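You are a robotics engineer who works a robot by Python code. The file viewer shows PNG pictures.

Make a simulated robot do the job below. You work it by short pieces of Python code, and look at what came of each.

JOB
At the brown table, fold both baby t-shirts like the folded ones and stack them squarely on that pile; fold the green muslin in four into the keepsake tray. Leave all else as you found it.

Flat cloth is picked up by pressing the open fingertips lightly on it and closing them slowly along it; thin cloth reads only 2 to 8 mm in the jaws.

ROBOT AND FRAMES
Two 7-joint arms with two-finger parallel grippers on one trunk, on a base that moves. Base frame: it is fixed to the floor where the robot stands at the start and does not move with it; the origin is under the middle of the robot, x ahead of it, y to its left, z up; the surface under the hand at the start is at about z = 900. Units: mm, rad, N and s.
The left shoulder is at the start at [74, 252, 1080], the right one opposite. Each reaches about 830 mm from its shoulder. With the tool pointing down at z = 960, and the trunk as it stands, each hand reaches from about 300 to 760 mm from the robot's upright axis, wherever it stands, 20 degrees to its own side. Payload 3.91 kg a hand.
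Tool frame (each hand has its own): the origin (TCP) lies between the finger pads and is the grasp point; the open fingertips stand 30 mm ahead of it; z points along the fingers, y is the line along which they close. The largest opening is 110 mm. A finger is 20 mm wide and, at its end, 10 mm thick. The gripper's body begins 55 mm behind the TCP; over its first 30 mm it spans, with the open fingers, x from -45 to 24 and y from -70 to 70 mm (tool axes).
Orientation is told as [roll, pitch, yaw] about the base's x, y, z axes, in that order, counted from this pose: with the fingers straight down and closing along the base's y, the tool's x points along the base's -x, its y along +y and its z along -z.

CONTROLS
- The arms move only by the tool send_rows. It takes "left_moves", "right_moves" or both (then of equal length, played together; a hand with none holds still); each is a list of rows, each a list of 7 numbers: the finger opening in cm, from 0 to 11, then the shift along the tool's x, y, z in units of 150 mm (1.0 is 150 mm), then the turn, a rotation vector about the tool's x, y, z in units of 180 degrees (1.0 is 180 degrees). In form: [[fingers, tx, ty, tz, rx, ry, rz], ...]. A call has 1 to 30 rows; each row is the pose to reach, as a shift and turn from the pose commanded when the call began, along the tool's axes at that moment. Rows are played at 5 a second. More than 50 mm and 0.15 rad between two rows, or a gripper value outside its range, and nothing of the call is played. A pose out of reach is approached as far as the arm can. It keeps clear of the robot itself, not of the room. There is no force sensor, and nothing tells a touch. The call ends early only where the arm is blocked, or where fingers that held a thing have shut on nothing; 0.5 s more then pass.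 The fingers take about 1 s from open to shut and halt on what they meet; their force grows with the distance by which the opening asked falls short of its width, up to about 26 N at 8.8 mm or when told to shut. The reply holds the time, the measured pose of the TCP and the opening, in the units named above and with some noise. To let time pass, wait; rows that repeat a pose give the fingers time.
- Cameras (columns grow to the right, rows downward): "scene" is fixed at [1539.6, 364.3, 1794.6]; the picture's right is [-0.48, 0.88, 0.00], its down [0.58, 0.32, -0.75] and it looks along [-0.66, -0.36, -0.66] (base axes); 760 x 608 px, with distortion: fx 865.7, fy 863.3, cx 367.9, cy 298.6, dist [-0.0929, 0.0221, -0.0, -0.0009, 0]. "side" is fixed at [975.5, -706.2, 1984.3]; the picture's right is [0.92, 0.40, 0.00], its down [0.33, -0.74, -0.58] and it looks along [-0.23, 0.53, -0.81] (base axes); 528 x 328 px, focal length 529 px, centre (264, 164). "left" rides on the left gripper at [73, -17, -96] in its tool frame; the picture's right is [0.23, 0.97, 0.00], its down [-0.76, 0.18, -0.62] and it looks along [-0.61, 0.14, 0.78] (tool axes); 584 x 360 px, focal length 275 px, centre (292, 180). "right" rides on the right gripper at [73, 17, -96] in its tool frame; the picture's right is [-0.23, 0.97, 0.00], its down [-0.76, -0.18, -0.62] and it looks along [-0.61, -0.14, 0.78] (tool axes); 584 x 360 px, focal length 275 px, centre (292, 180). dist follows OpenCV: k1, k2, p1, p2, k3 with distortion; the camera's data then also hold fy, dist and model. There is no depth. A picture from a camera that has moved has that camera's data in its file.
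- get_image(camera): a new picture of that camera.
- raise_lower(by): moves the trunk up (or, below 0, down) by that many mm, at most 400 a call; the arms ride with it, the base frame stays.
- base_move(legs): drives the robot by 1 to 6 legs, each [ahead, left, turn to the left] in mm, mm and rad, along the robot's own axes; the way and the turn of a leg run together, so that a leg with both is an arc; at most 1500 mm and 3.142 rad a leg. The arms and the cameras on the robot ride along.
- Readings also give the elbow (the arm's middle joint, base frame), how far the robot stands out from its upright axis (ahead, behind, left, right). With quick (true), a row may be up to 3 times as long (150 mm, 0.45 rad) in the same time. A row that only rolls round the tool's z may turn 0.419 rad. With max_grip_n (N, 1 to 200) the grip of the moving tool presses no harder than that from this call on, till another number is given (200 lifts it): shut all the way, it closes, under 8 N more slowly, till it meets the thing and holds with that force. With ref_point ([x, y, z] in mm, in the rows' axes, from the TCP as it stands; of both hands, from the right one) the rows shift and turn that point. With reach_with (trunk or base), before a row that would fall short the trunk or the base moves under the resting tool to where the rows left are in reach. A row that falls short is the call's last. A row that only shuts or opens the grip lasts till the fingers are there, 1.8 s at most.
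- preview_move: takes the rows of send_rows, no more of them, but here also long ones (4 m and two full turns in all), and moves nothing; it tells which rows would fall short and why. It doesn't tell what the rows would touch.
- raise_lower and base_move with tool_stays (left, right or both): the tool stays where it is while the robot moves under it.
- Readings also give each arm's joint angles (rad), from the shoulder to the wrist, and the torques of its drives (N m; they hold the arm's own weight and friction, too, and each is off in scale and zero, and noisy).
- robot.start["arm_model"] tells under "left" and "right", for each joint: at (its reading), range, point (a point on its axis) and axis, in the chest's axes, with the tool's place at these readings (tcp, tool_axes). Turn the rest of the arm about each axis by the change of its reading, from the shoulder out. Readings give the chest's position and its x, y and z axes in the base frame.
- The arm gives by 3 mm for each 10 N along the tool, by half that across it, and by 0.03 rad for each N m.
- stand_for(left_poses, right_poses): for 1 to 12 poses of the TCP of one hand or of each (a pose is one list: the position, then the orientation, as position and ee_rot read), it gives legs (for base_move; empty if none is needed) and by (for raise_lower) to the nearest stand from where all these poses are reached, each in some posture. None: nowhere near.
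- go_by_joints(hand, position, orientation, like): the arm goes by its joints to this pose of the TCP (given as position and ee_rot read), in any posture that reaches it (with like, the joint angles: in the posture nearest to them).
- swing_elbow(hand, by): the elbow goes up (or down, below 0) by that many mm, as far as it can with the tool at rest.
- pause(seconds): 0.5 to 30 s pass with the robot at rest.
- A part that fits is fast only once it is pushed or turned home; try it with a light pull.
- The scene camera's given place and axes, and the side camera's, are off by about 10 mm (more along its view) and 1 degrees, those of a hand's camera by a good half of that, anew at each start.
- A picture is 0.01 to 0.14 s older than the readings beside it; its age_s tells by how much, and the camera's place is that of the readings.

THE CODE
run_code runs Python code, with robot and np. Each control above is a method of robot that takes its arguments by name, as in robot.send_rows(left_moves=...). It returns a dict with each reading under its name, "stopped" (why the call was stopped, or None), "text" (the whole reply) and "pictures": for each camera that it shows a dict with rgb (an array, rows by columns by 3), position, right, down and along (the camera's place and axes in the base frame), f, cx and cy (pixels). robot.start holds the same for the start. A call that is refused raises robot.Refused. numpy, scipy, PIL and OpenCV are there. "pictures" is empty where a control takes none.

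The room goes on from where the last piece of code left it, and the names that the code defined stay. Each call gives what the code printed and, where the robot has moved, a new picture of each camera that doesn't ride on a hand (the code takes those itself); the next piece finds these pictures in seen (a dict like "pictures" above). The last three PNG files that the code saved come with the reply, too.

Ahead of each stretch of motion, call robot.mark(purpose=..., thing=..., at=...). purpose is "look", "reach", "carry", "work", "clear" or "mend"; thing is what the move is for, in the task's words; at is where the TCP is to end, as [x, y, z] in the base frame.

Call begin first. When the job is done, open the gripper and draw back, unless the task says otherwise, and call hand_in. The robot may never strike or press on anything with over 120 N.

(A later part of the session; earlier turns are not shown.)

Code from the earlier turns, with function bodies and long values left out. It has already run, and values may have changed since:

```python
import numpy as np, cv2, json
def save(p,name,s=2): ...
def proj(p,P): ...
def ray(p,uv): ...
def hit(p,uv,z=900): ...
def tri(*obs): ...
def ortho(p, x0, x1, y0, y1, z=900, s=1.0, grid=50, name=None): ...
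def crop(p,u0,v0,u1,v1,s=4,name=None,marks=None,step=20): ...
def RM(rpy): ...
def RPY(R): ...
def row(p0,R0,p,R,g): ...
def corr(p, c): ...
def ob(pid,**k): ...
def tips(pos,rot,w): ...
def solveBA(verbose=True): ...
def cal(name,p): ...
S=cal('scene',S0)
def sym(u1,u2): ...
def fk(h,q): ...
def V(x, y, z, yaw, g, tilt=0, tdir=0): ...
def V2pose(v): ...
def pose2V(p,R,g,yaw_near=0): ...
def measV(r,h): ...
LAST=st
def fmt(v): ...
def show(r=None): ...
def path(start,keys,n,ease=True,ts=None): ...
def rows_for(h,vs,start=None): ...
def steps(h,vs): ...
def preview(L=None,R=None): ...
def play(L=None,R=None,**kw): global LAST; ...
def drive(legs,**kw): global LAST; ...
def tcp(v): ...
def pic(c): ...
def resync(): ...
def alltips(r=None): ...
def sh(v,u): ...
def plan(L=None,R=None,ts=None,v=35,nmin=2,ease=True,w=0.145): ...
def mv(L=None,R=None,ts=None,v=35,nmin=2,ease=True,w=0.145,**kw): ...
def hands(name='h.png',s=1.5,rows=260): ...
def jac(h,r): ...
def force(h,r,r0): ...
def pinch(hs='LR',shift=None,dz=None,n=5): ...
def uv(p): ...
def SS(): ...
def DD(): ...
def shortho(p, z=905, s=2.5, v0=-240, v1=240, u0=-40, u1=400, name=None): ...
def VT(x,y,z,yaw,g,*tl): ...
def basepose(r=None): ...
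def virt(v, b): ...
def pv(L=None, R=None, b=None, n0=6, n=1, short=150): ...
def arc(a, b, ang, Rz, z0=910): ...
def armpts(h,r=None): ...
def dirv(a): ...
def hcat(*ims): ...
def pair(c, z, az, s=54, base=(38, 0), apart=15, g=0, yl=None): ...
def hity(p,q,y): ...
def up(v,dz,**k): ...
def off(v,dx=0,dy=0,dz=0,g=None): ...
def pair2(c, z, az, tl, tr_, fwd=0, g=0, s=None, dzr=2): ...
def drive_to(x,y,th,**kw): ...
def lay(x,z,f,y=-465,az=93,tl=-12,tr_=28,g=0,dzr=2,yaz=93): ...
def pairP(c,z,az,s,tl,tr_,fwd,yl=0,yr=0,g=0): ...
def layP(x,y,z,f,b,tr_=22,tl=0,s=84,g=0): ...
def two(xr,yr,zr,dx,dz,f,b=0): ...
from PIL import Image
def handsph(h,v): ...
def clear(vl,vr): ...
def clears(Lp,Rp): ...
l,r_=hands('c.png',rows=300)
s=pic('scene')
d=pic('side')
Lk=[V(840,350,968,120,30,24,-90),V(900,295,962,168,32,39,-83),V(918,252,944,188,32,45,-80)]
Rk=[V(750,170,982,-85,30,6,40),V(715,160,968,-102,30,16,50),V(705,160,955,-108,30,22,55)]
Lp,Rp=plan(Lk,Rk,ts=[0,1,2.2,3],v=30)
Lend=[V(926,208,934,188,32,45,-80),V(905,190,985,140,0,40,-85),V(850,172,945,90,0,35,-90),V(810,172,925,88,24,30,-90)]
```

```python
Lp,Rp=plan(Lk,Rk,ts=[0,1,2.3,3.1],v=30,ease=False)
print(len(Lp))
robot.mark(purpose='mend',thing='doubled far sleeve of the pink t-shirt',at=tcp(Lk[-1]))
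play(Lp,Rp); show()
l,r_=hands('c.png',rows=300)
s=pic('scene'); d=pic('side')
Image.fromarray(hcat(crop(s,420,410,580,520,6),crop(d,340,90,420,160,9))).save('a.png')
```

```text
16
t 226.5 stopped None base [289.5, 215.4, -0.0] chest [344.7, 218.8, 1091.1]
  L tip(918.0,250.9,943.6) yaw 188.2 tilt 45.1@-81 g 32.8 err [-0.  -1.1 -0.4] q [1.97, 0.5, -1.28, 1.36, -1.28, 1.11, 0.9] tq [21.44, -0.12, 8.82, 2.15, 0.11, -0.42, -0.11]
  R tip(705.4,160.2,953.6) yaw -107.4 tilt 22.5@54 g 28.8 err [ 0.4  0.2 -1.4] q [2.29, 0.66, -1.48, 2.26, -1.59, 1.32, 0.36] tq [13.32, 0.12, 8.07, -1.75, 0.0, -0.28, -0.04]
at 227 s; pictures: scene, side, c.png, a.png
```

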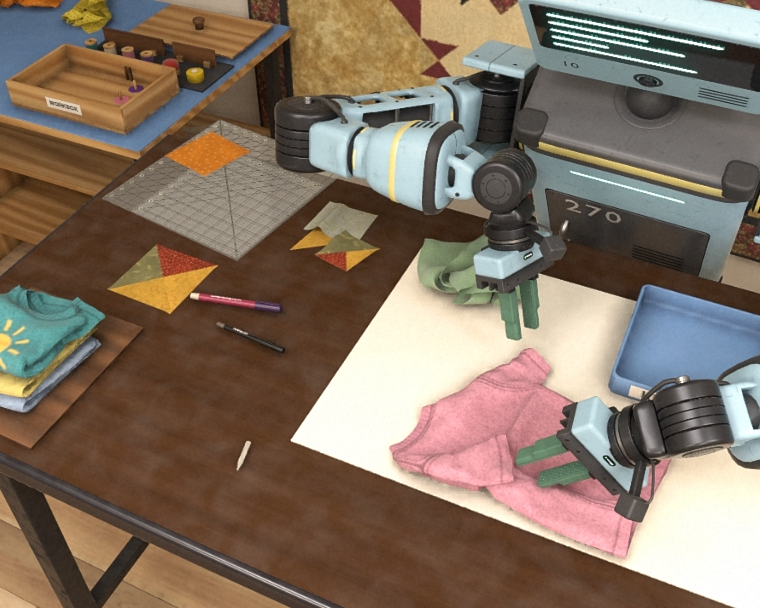

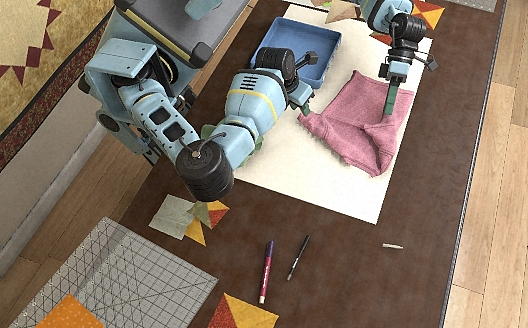

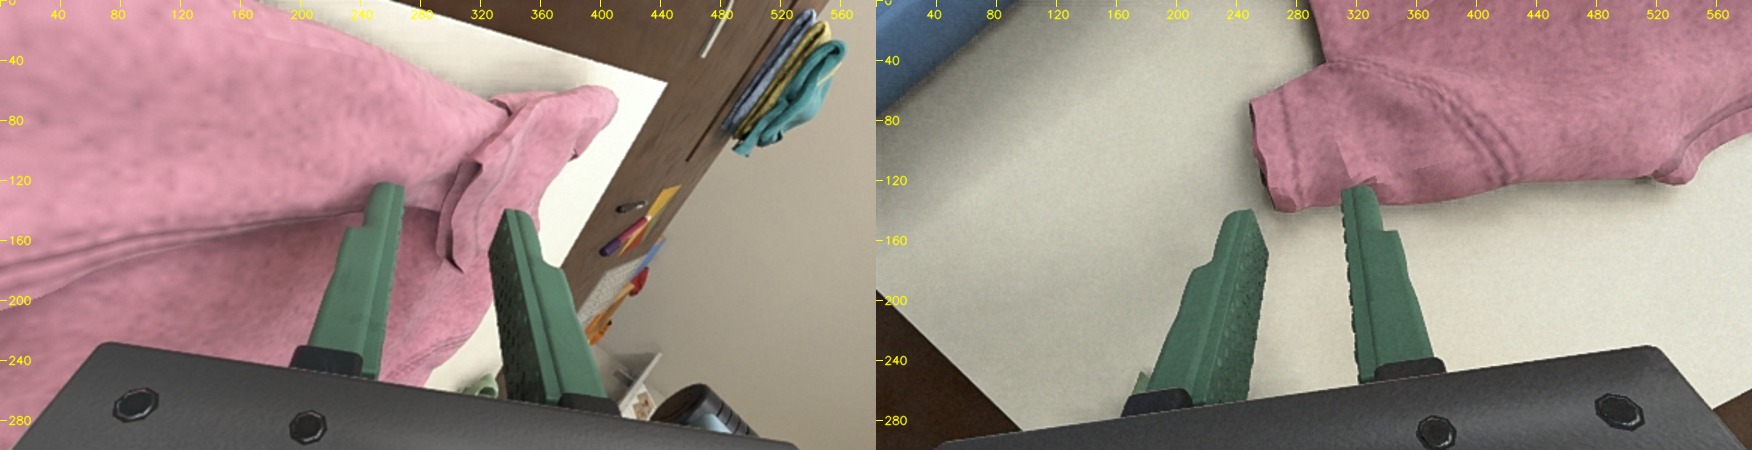

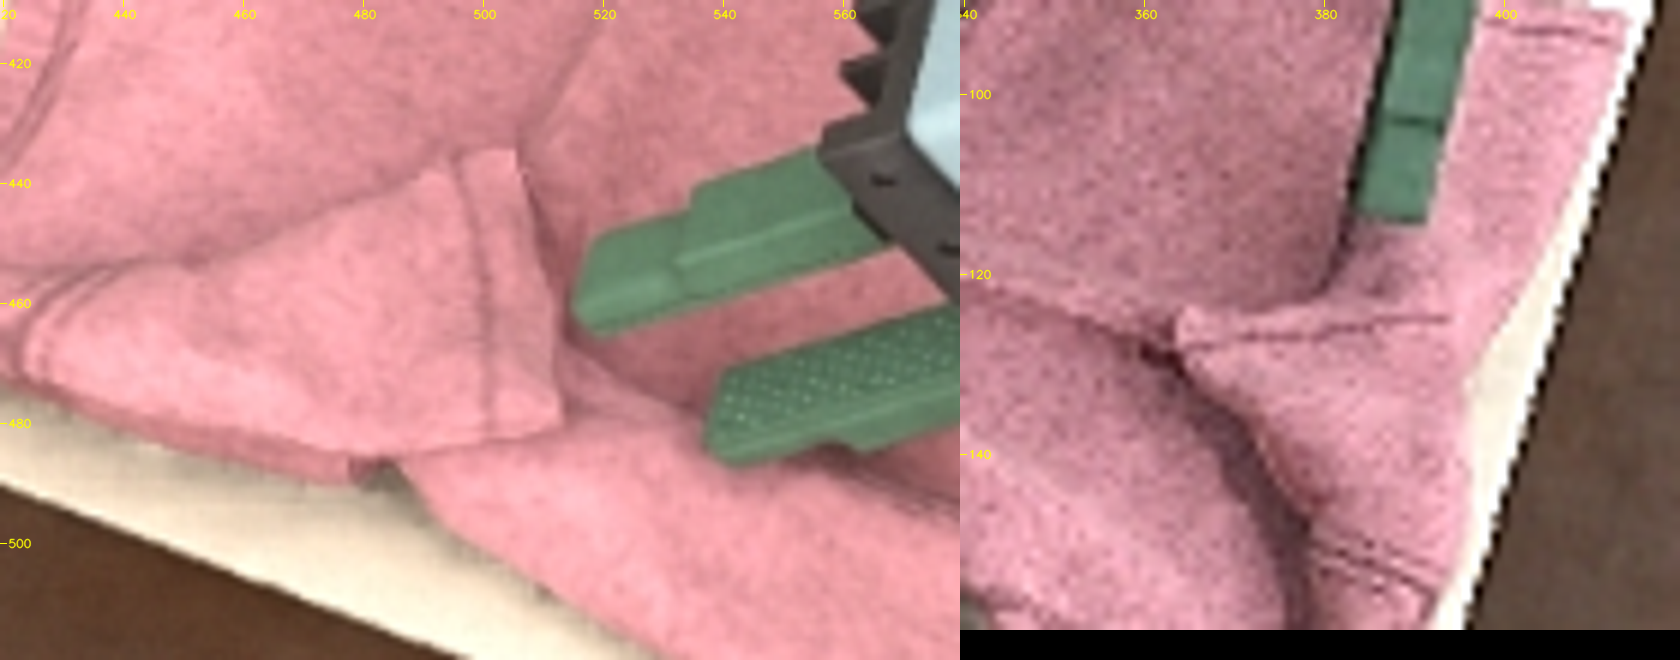

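```python
crop(l,240,50,430,200,6,'a.png',step=10)
print(tri((l,(314,106)),(d,(394.5,125))), tri((l,(314,106)),(s,(513,479))))
print(tri((l,(304,118)),(d,(394.5,125))), tri((l,(304,118)),(s,(513,479))))
# ray of the side camera through D, seen from the left camera
for z in (920,925,930,935,940):
    X=hit(d,(394.5,125),z); Y=hit(s,(513,479),z); print(z,X.round(),proj(l,X).round(),Y.round(),proj(l,Y).round())
# upper finger tip check
p,R=V2pose(measV(LAST,'L'))
for sx in (-10,10):
    X=p+R@np.array([sx,26,30.]); print(X.round(),proj(l,X).round(),proj(s,X).round(),proj(d,X).round())
```

```text
(array([937.4, 230.6, 928.9]), [3.0, 3.0]) (array([932.9, 233.6, 933.3]), [3.1, 3.1])
(array([933.5, 233.9, 927.2]), [7.1, 7.1]) (array([925. , 231.8, 926.6]), [0.6, 0.6])
920 [940. 238. 920.] [299.  89.] [920. 231. 920.] [295. 122.]
925 [940. 233. 925.] [310.  93.] [923. 231. 925.] [302. 121.]
930 [940. 229. 930.] [321.  97.] [927. 232. 930.] [309. 119.]
935 [941. 224. 935.] [332. 100.] [930. 233. 935.] [316. 117.]
940 [941. 220. 940.] [343. 104.] [934. 234. 940.] [325. 115.]
[911. 231. 962.] [341. 170.] [520. 453.] [386. 113.]
[930. 234. 962.] [353. 140.] [516. 466.] [394. 114.]
at 227 s; pictures: a.png
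```

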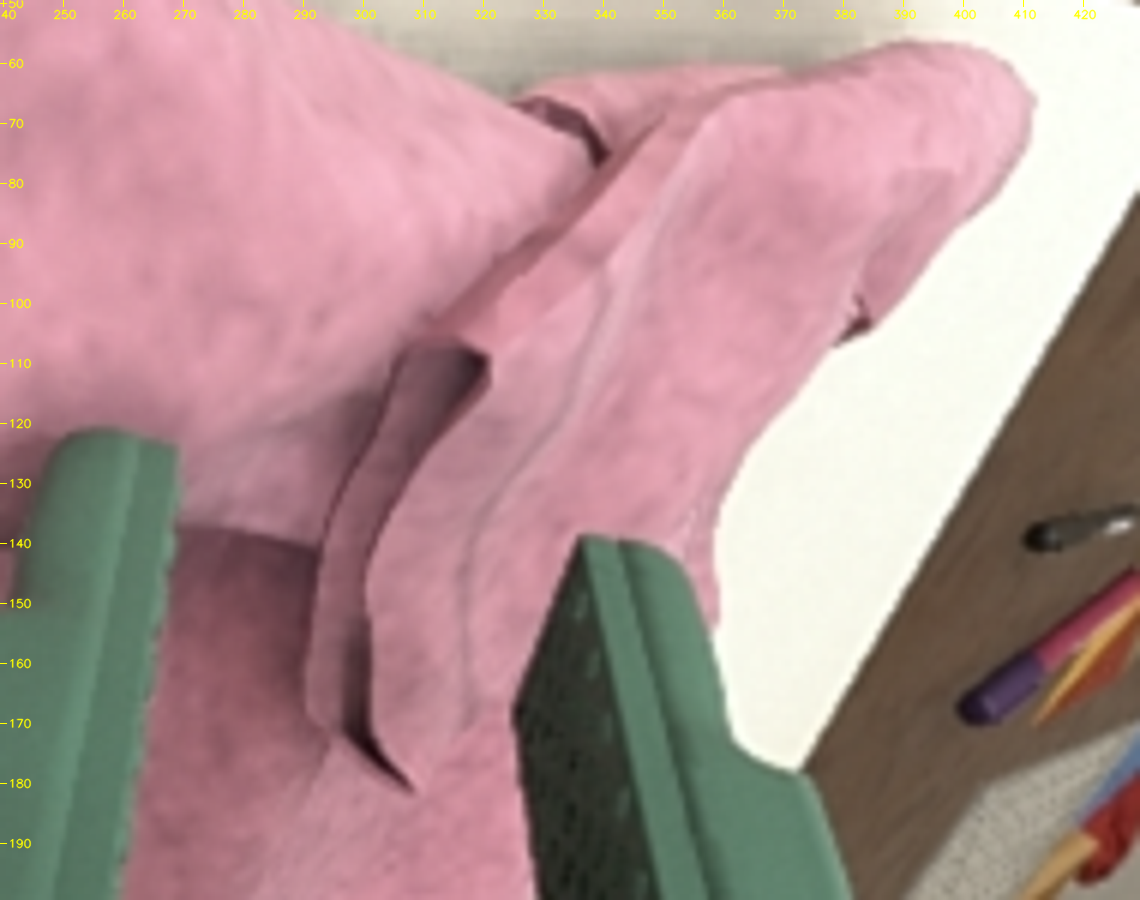

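```python
resync(); r0=LAST
Lk=[V(919,228,930.5,188,32,45,-80),V(924,204,931,188,32,45,-80)]
Lp,Rp=plan(Lk,None,v=13)
robot.mark(purpose='mend',thing='doubled far sleeve of the pink t-shirt',at=tcp(Lk[-1]))
play(Lp,None); show(); print(force('L',LAST,r0))
l=pic('left'); s=pic('scene')
Image.fromarray(hcat(crop(l,160,40,440,240,3.3),crop(s,420,410,580,520,6))).save('a.png')
```

```text
t 227.9 stopped None base [289.5, 215.4, -0.0] chest [344.7, 218.6, 1091.0]
  L tip(923.7,204.3,931.1) yaw 188.0 tilt 44.9@-81 g 32.8 err [-0.3  0.3  0.1] q [1.97, 0.39, -1.31, 1.28, -1.32, 1.07, 0.92] tq [22.43, -0.75, 9.01, 2.06, 0.08, -0.52, -0.02]
  R tip(704.7,160.0,953.6) yaw -107.4 tilt 22.4@54 g 28.8 err [-0.8 -0.2 -0. ] q [2.29, 0.66, -1.48, 2.26, -1.59, 1.32, 0.36] tq [13.31, 0.09, 8.47, -1.33, -0.07, -0.31, 0.03]
[-1.1  1.3 -0.9]
at 228 s; pictures: scene, side, a.png
```

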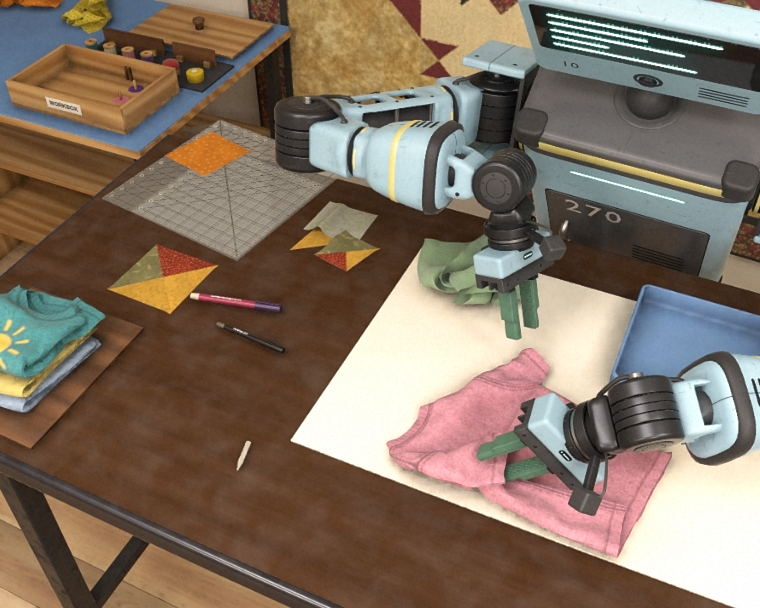

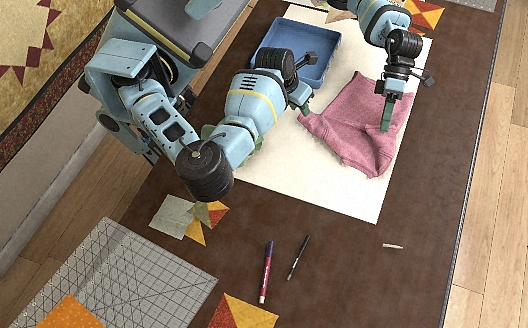

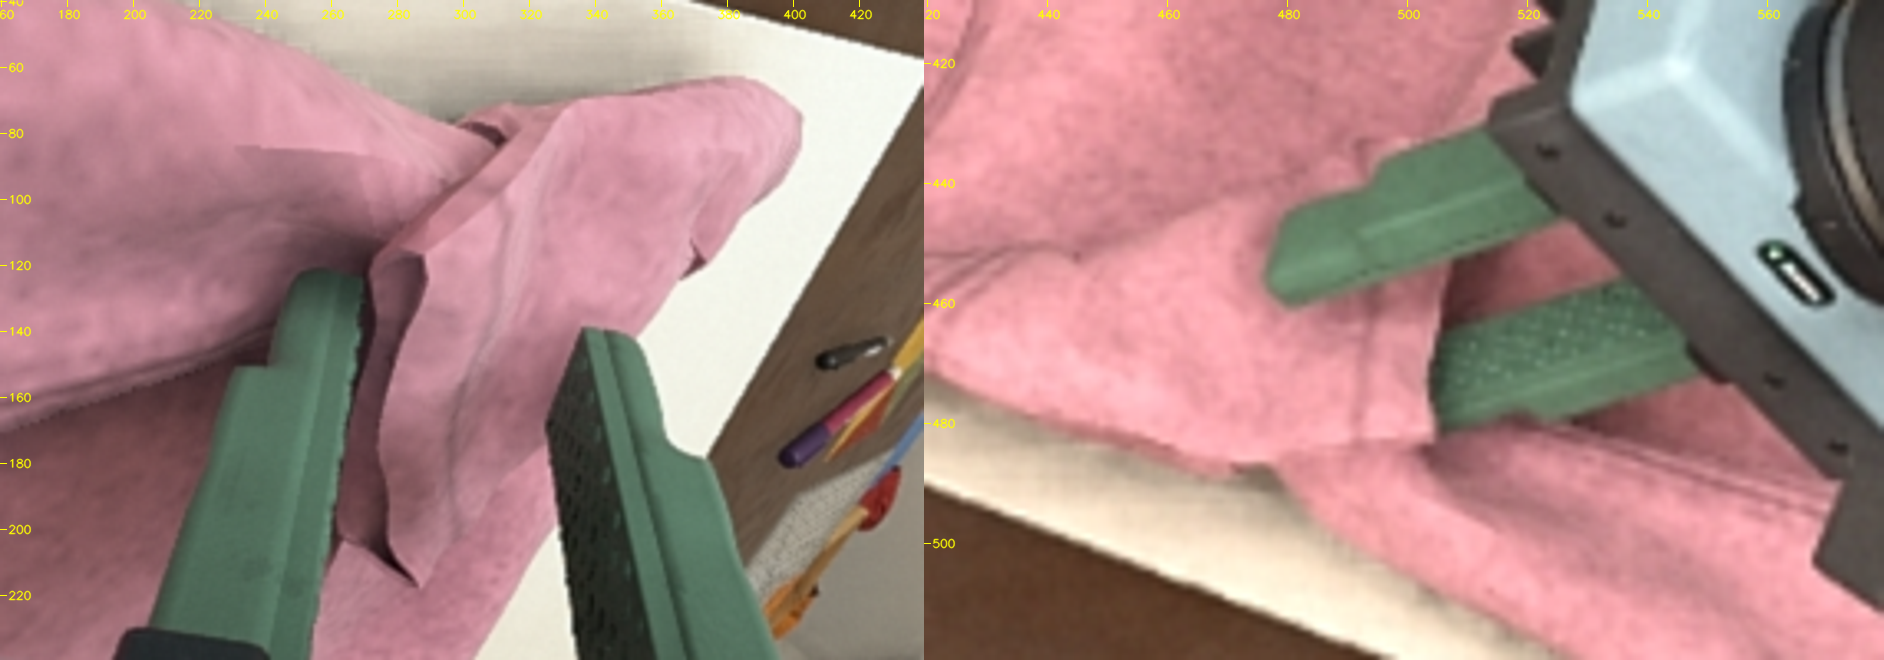

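```python
pinch('L',shift={'L':np.array([1.0,-5.5])},dz={'L':-8},n=4); show()
l=pic('left'); s=pic('scene')
Image.fromarray(hcat(crop(l,160,40,440,240,3.3),crop(s,420,410,580,520,6))).save('a.png')
```

```text
t 229.5 stopped None base [289.5, 215.4, -0.0] chest [344.7, 218.8, 1091.0]
  L tip(925.0,198.8,922.8) yaw 187.9 tilt 45.0@-81 g 5.5 err [-0.   0.3 -0.2] q [1.96, 0.37, -1.31, 1.27, -1.33, 1.05, 0.92] tq [22.54, -0.76, 8.66, 2.01, 0.01, -0.51, 0.01]
  R tip(704.6,160.1,953.6) yaw -107.4 tilt 22.4@54 g 28.8 err [-0.9 -0.1 -0. ] q [2.29, 0.66, -1.48, 2.26, -1.59, 1.32, 0.36] tq [13.77, -0.03, 8.49, -1.52, -0.09, -0.26, 0.03]
at 230 s; pictures: scene, side, a.png
```

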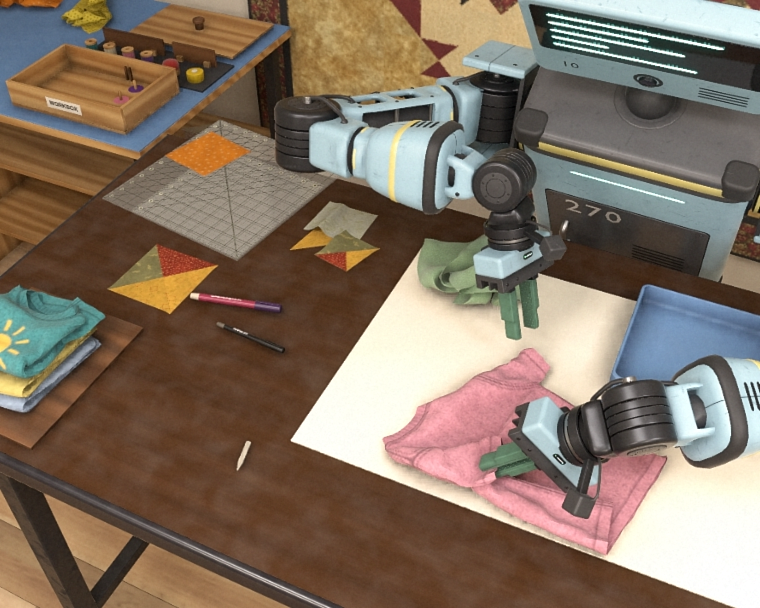

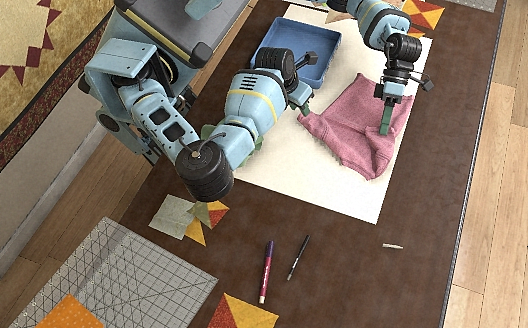

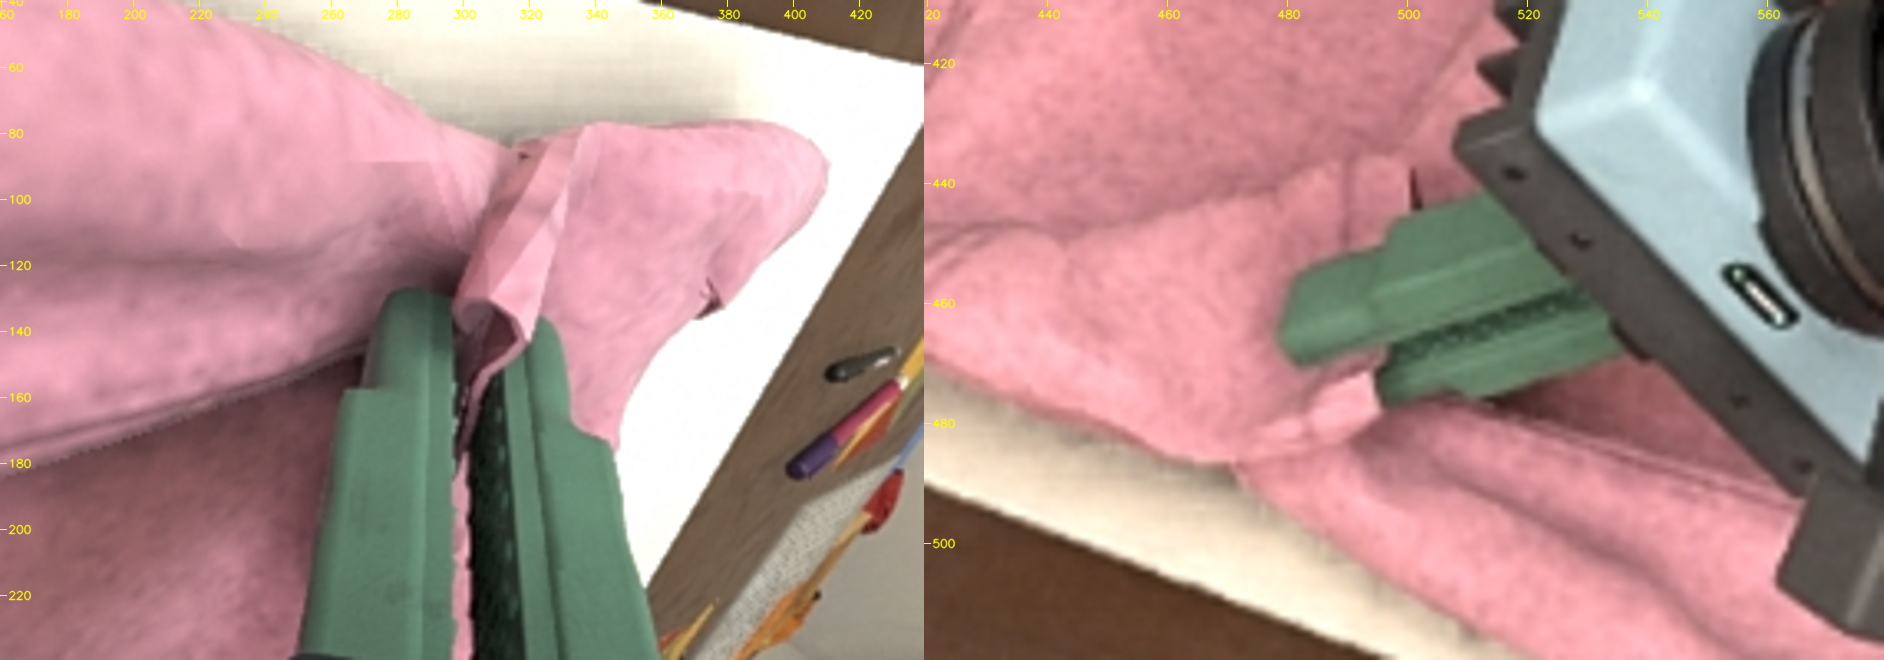

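```python
Lk=[V(922,192,955,168,0,44,-82),V(905,178,990,135,0,40,-86),V(872,168,978,105,0,36,-90),V(846,165,945,84,0,33,-95)]
Lp,Rp=plan(Lk,None,ts=[0,1,2.3,3.5,4.6],v=25,ease=False)
print(len(Lp),clears(Lp,None))
if preview(Lp,None):
    robot.mark(purpose='work',thing='turn the far sleeve of the pink t-shirt flat',at=tcp(Lk[-1]))
    play(Lp,None); show()
l,r_=hands('c.png',rows=300)
s=pic('scene'); d=pic('side')
Image.fromarray(hcat(crop(s,370,340,640,570,3.6),crop(d,290,50,430,190,5.4))).save('a.png')
Image.fromarray(hcat(ortho(s,660,1100,0,480,z=912,s=1.8),ortho(d,660,1100,0,480,z=912,s=1.8))).save('b.png')
```

```text
15 [141.0, 135.0, 128.0, 121.0, 112.0, 103.0, 96.0, 91.0, 86.0, 82.0, 74.0, 69.0, 68.0, 69.0, 70.0]
L max step [13.127  0.138]
every row is in reach
t 232.9 stopped None base [289.5, 215.4, -0.0] chest [345.1, 218.5, 1088.6]
  L tip(845.9,164.8,945.3) yaw 83.9 tilt 32.8@-96 g 5.0 err [-0.1 -0.2  0.3] q [2.04, 0.28, -1.3, 1.38, -1.37, 1.33, -0.6] tq [20.86, -1.53, 9.26, 1.07, 0.17, -0.26, -0.06]
  R tip(704.7,160.0,953.5) yaw -107.4 tilt 22.4@54 g 28.8 err [-0.8 -0.2 -0.1] q [2.29, 0.66, -1.48, 2.26, -1.58, 1.33, 0.36] tq [13.44, 0.02, 8.57, -1.45, -0.08, -0.3, 0.05]
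at 233 s; pictures: scene, side, c.png, a.png, b.png
```

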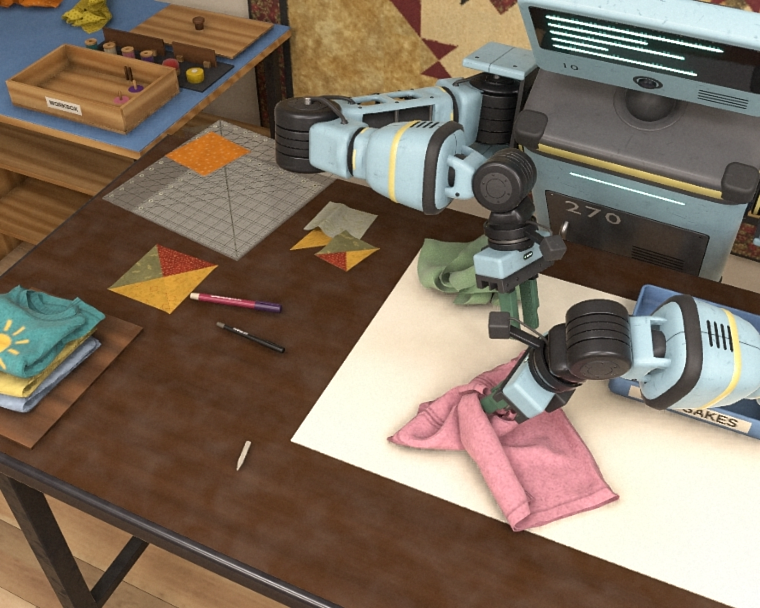

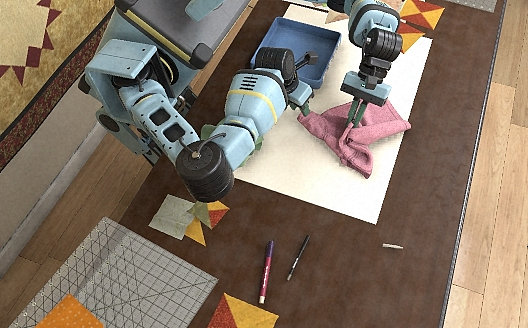

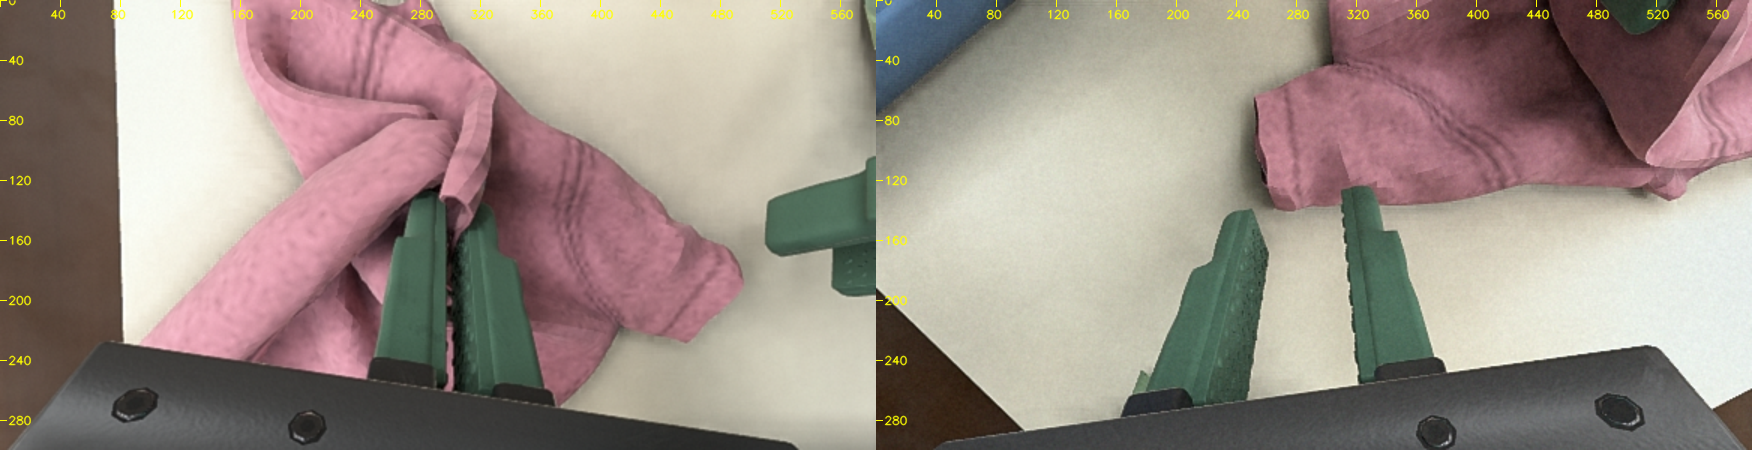

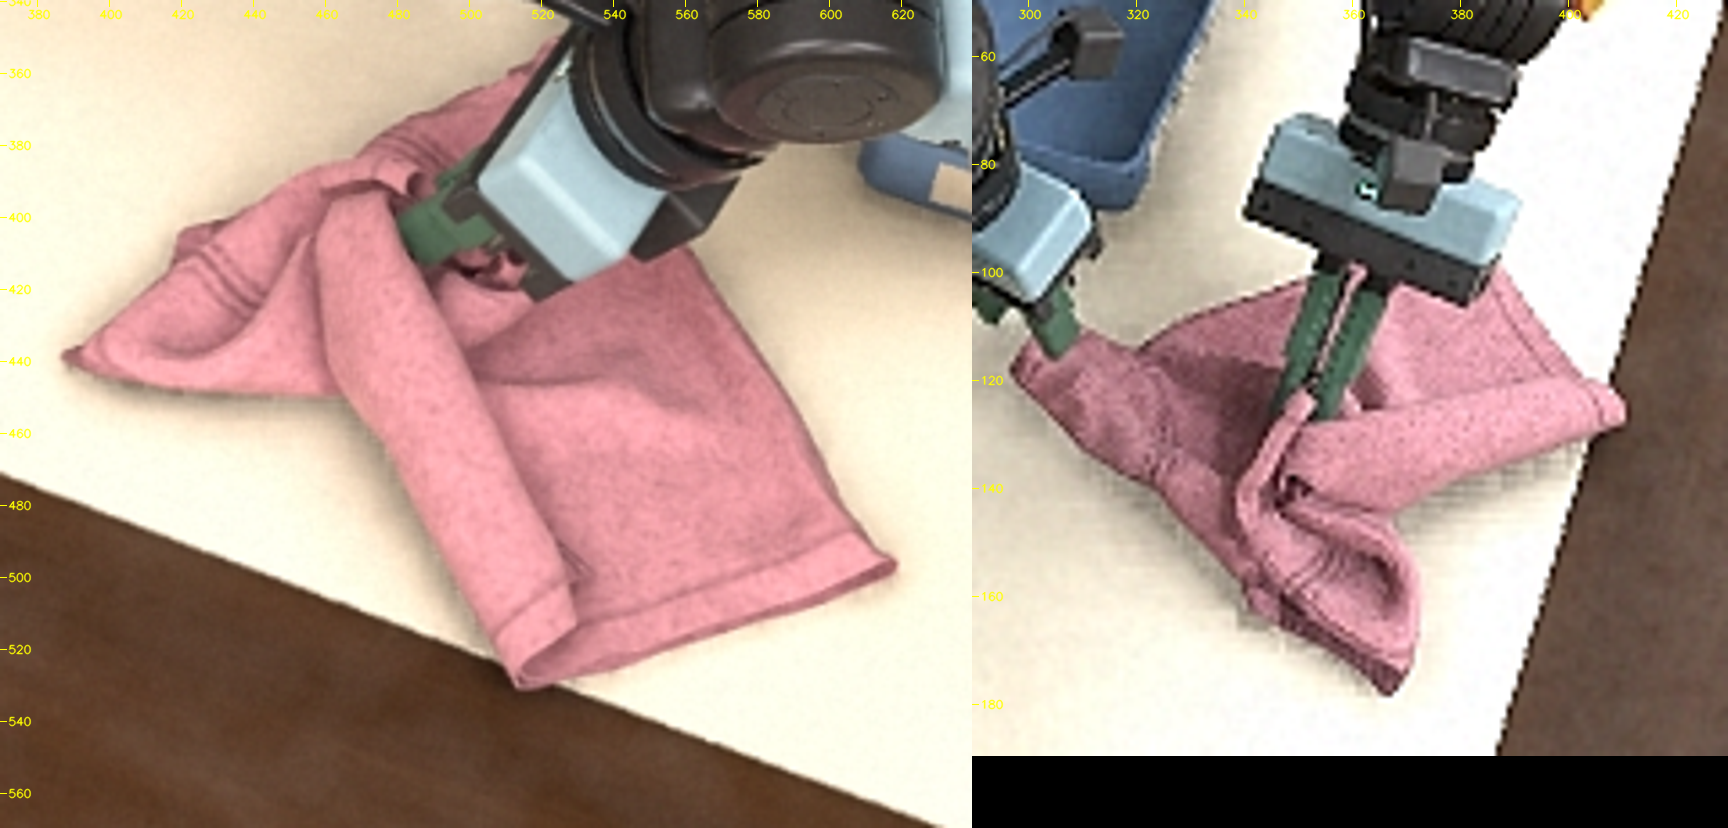

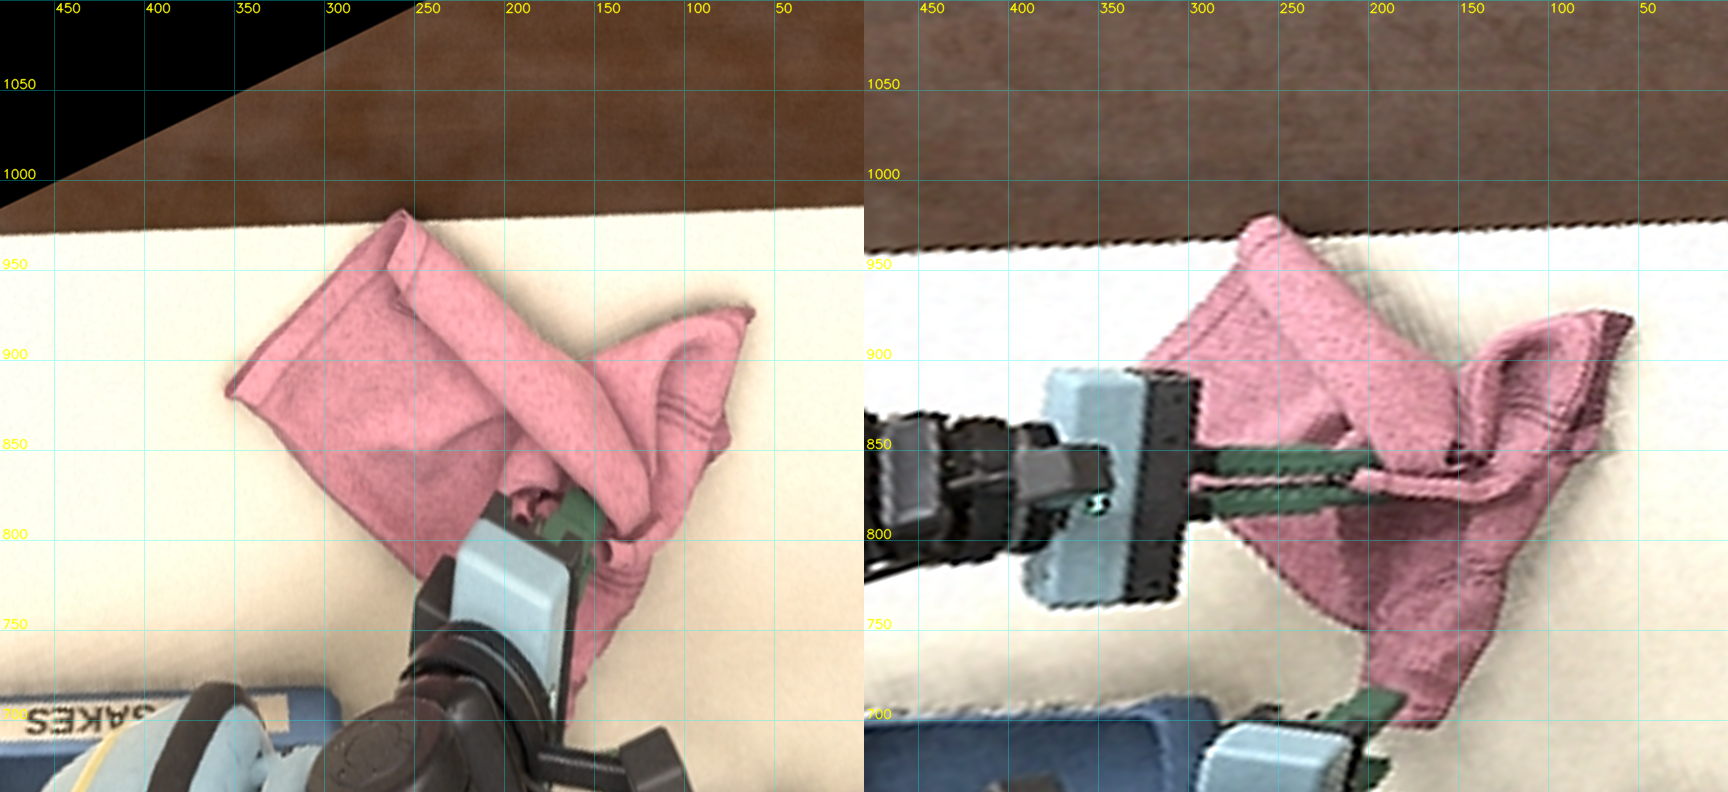

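```python
print(hit(r_,(252,66),908),hit(r_,(268,138),910),hit(r_,(303,42),909))
Image.fromarray(hcat(crop(l,120,0,420,260,3.4),crop(r_,220,0,440,170,4.5))).save('a.png')
crop(s,400,360,560,470,8,'b.png')
crop(d,325,105,395,185,12,'c.png');
```

```text
[707.22076922 208.08221993 908.        ] [691.68994455 164.02538457 910.        ] [742.34006061 203.45550944 909.        ]
at 233 s; pictures: b.png, c.png
```

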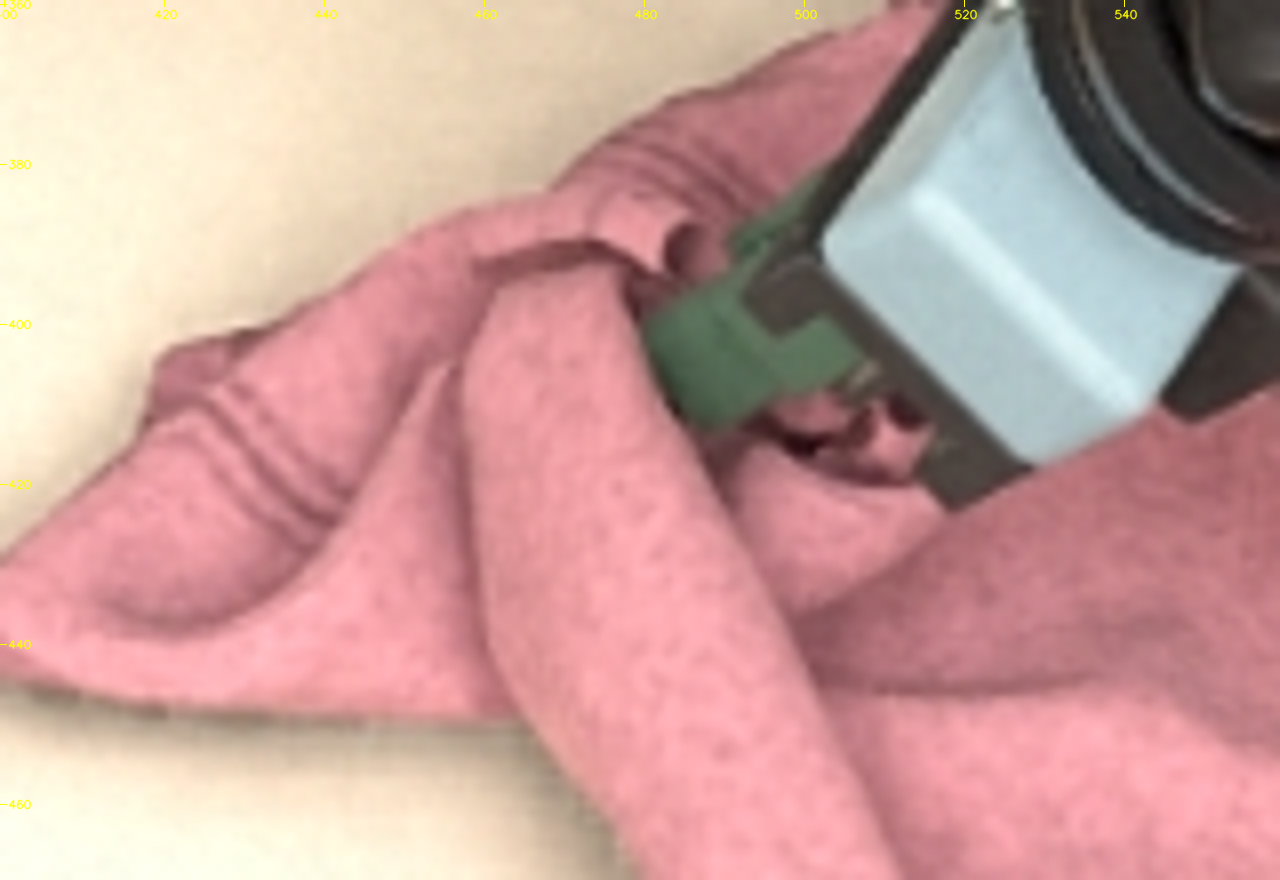

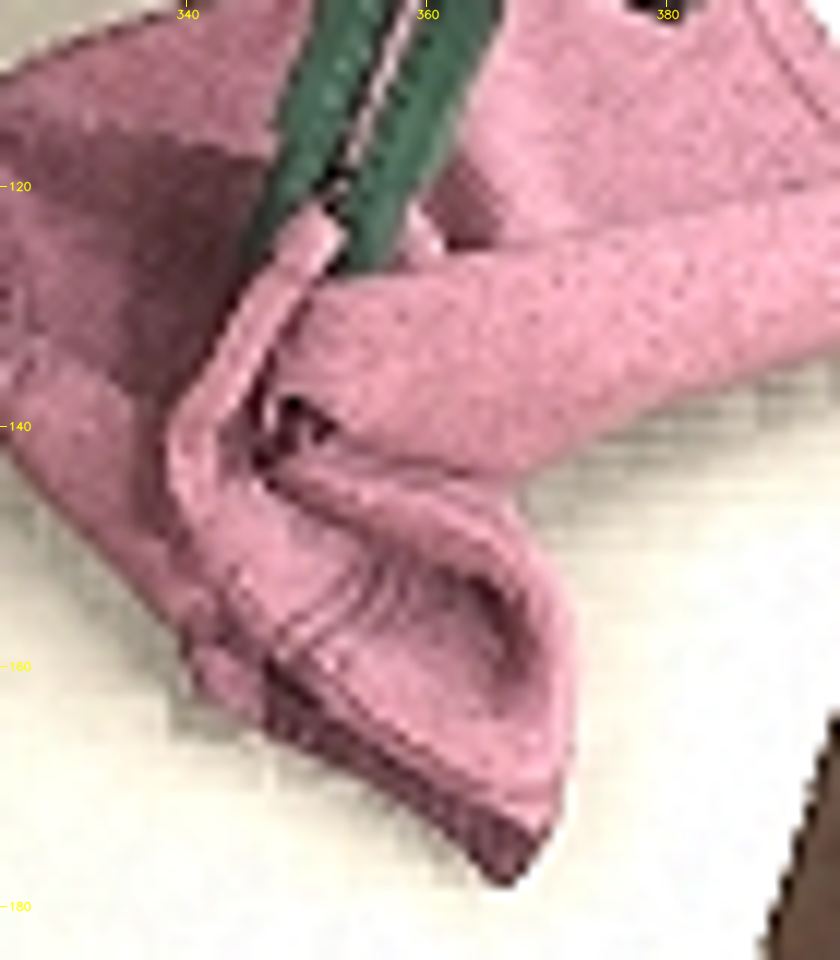

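```python
Lk=[V(874,172,968,105,0,36,-90),V(906,186,972,135,0,40,-86),V(924,204,952,168,0,44,-82),V(928,216,932,188,0,45,-80)]
Lp,Rp=plan(Lk,None,ts=[0,1.1,2.3,3.6,4.6],v=25,ease=False)
robot.mark(purpose='mend',thing='far fold of the pink t-shirt',at=tcp(Lk[-1]))
play(Lp,None); show()
l=pic('left'); s=pic('scene'); d=pic('side')
Image.fromarray(hcat(crop(s,370,340,640,570,3.6),crop(d,290,50,430,190,5.4))).save('a.png')
Image.fromarray(hcat(ortho(s,660,1100,0,480,z=912,s=1.8),ortho(d,660,1100,0,480,z=912,s=1.8))).save('b.png')
crop(l,160,30,440,240,4.5,'c.png');
```

```text
t 236.3 stopped None base [289.4, 215.4, -0.0] chest [345.0, 218.8, 1088.6]
  L tip(927.5,216.5,931.7) yaw 188.2 tilt 45.1@-81 g 4.8 err [-0.5  0.5 -0.3] q [1.98, 0.41, -1.31, 1.28, -1.31, 1.08, 0.9] tq [21.85, -0.56, 8.52, 1.25, 0.19, -0.28, -0.06]
  R tip(704.6,160.3,953.6) yaw -107.4 tilt 22.4@54 g 28.8 err [-0.9  0.1 -0. ] q [2.29, 0.66, -1.48, 2.26, -1.58, 1.33, 0.36] tq [13.88, 0.08, 8.26, -1.52, -0.02, -0.27, 0.07]
at 236 s; pictures: scene, side, a.png, b.png, c.png
```

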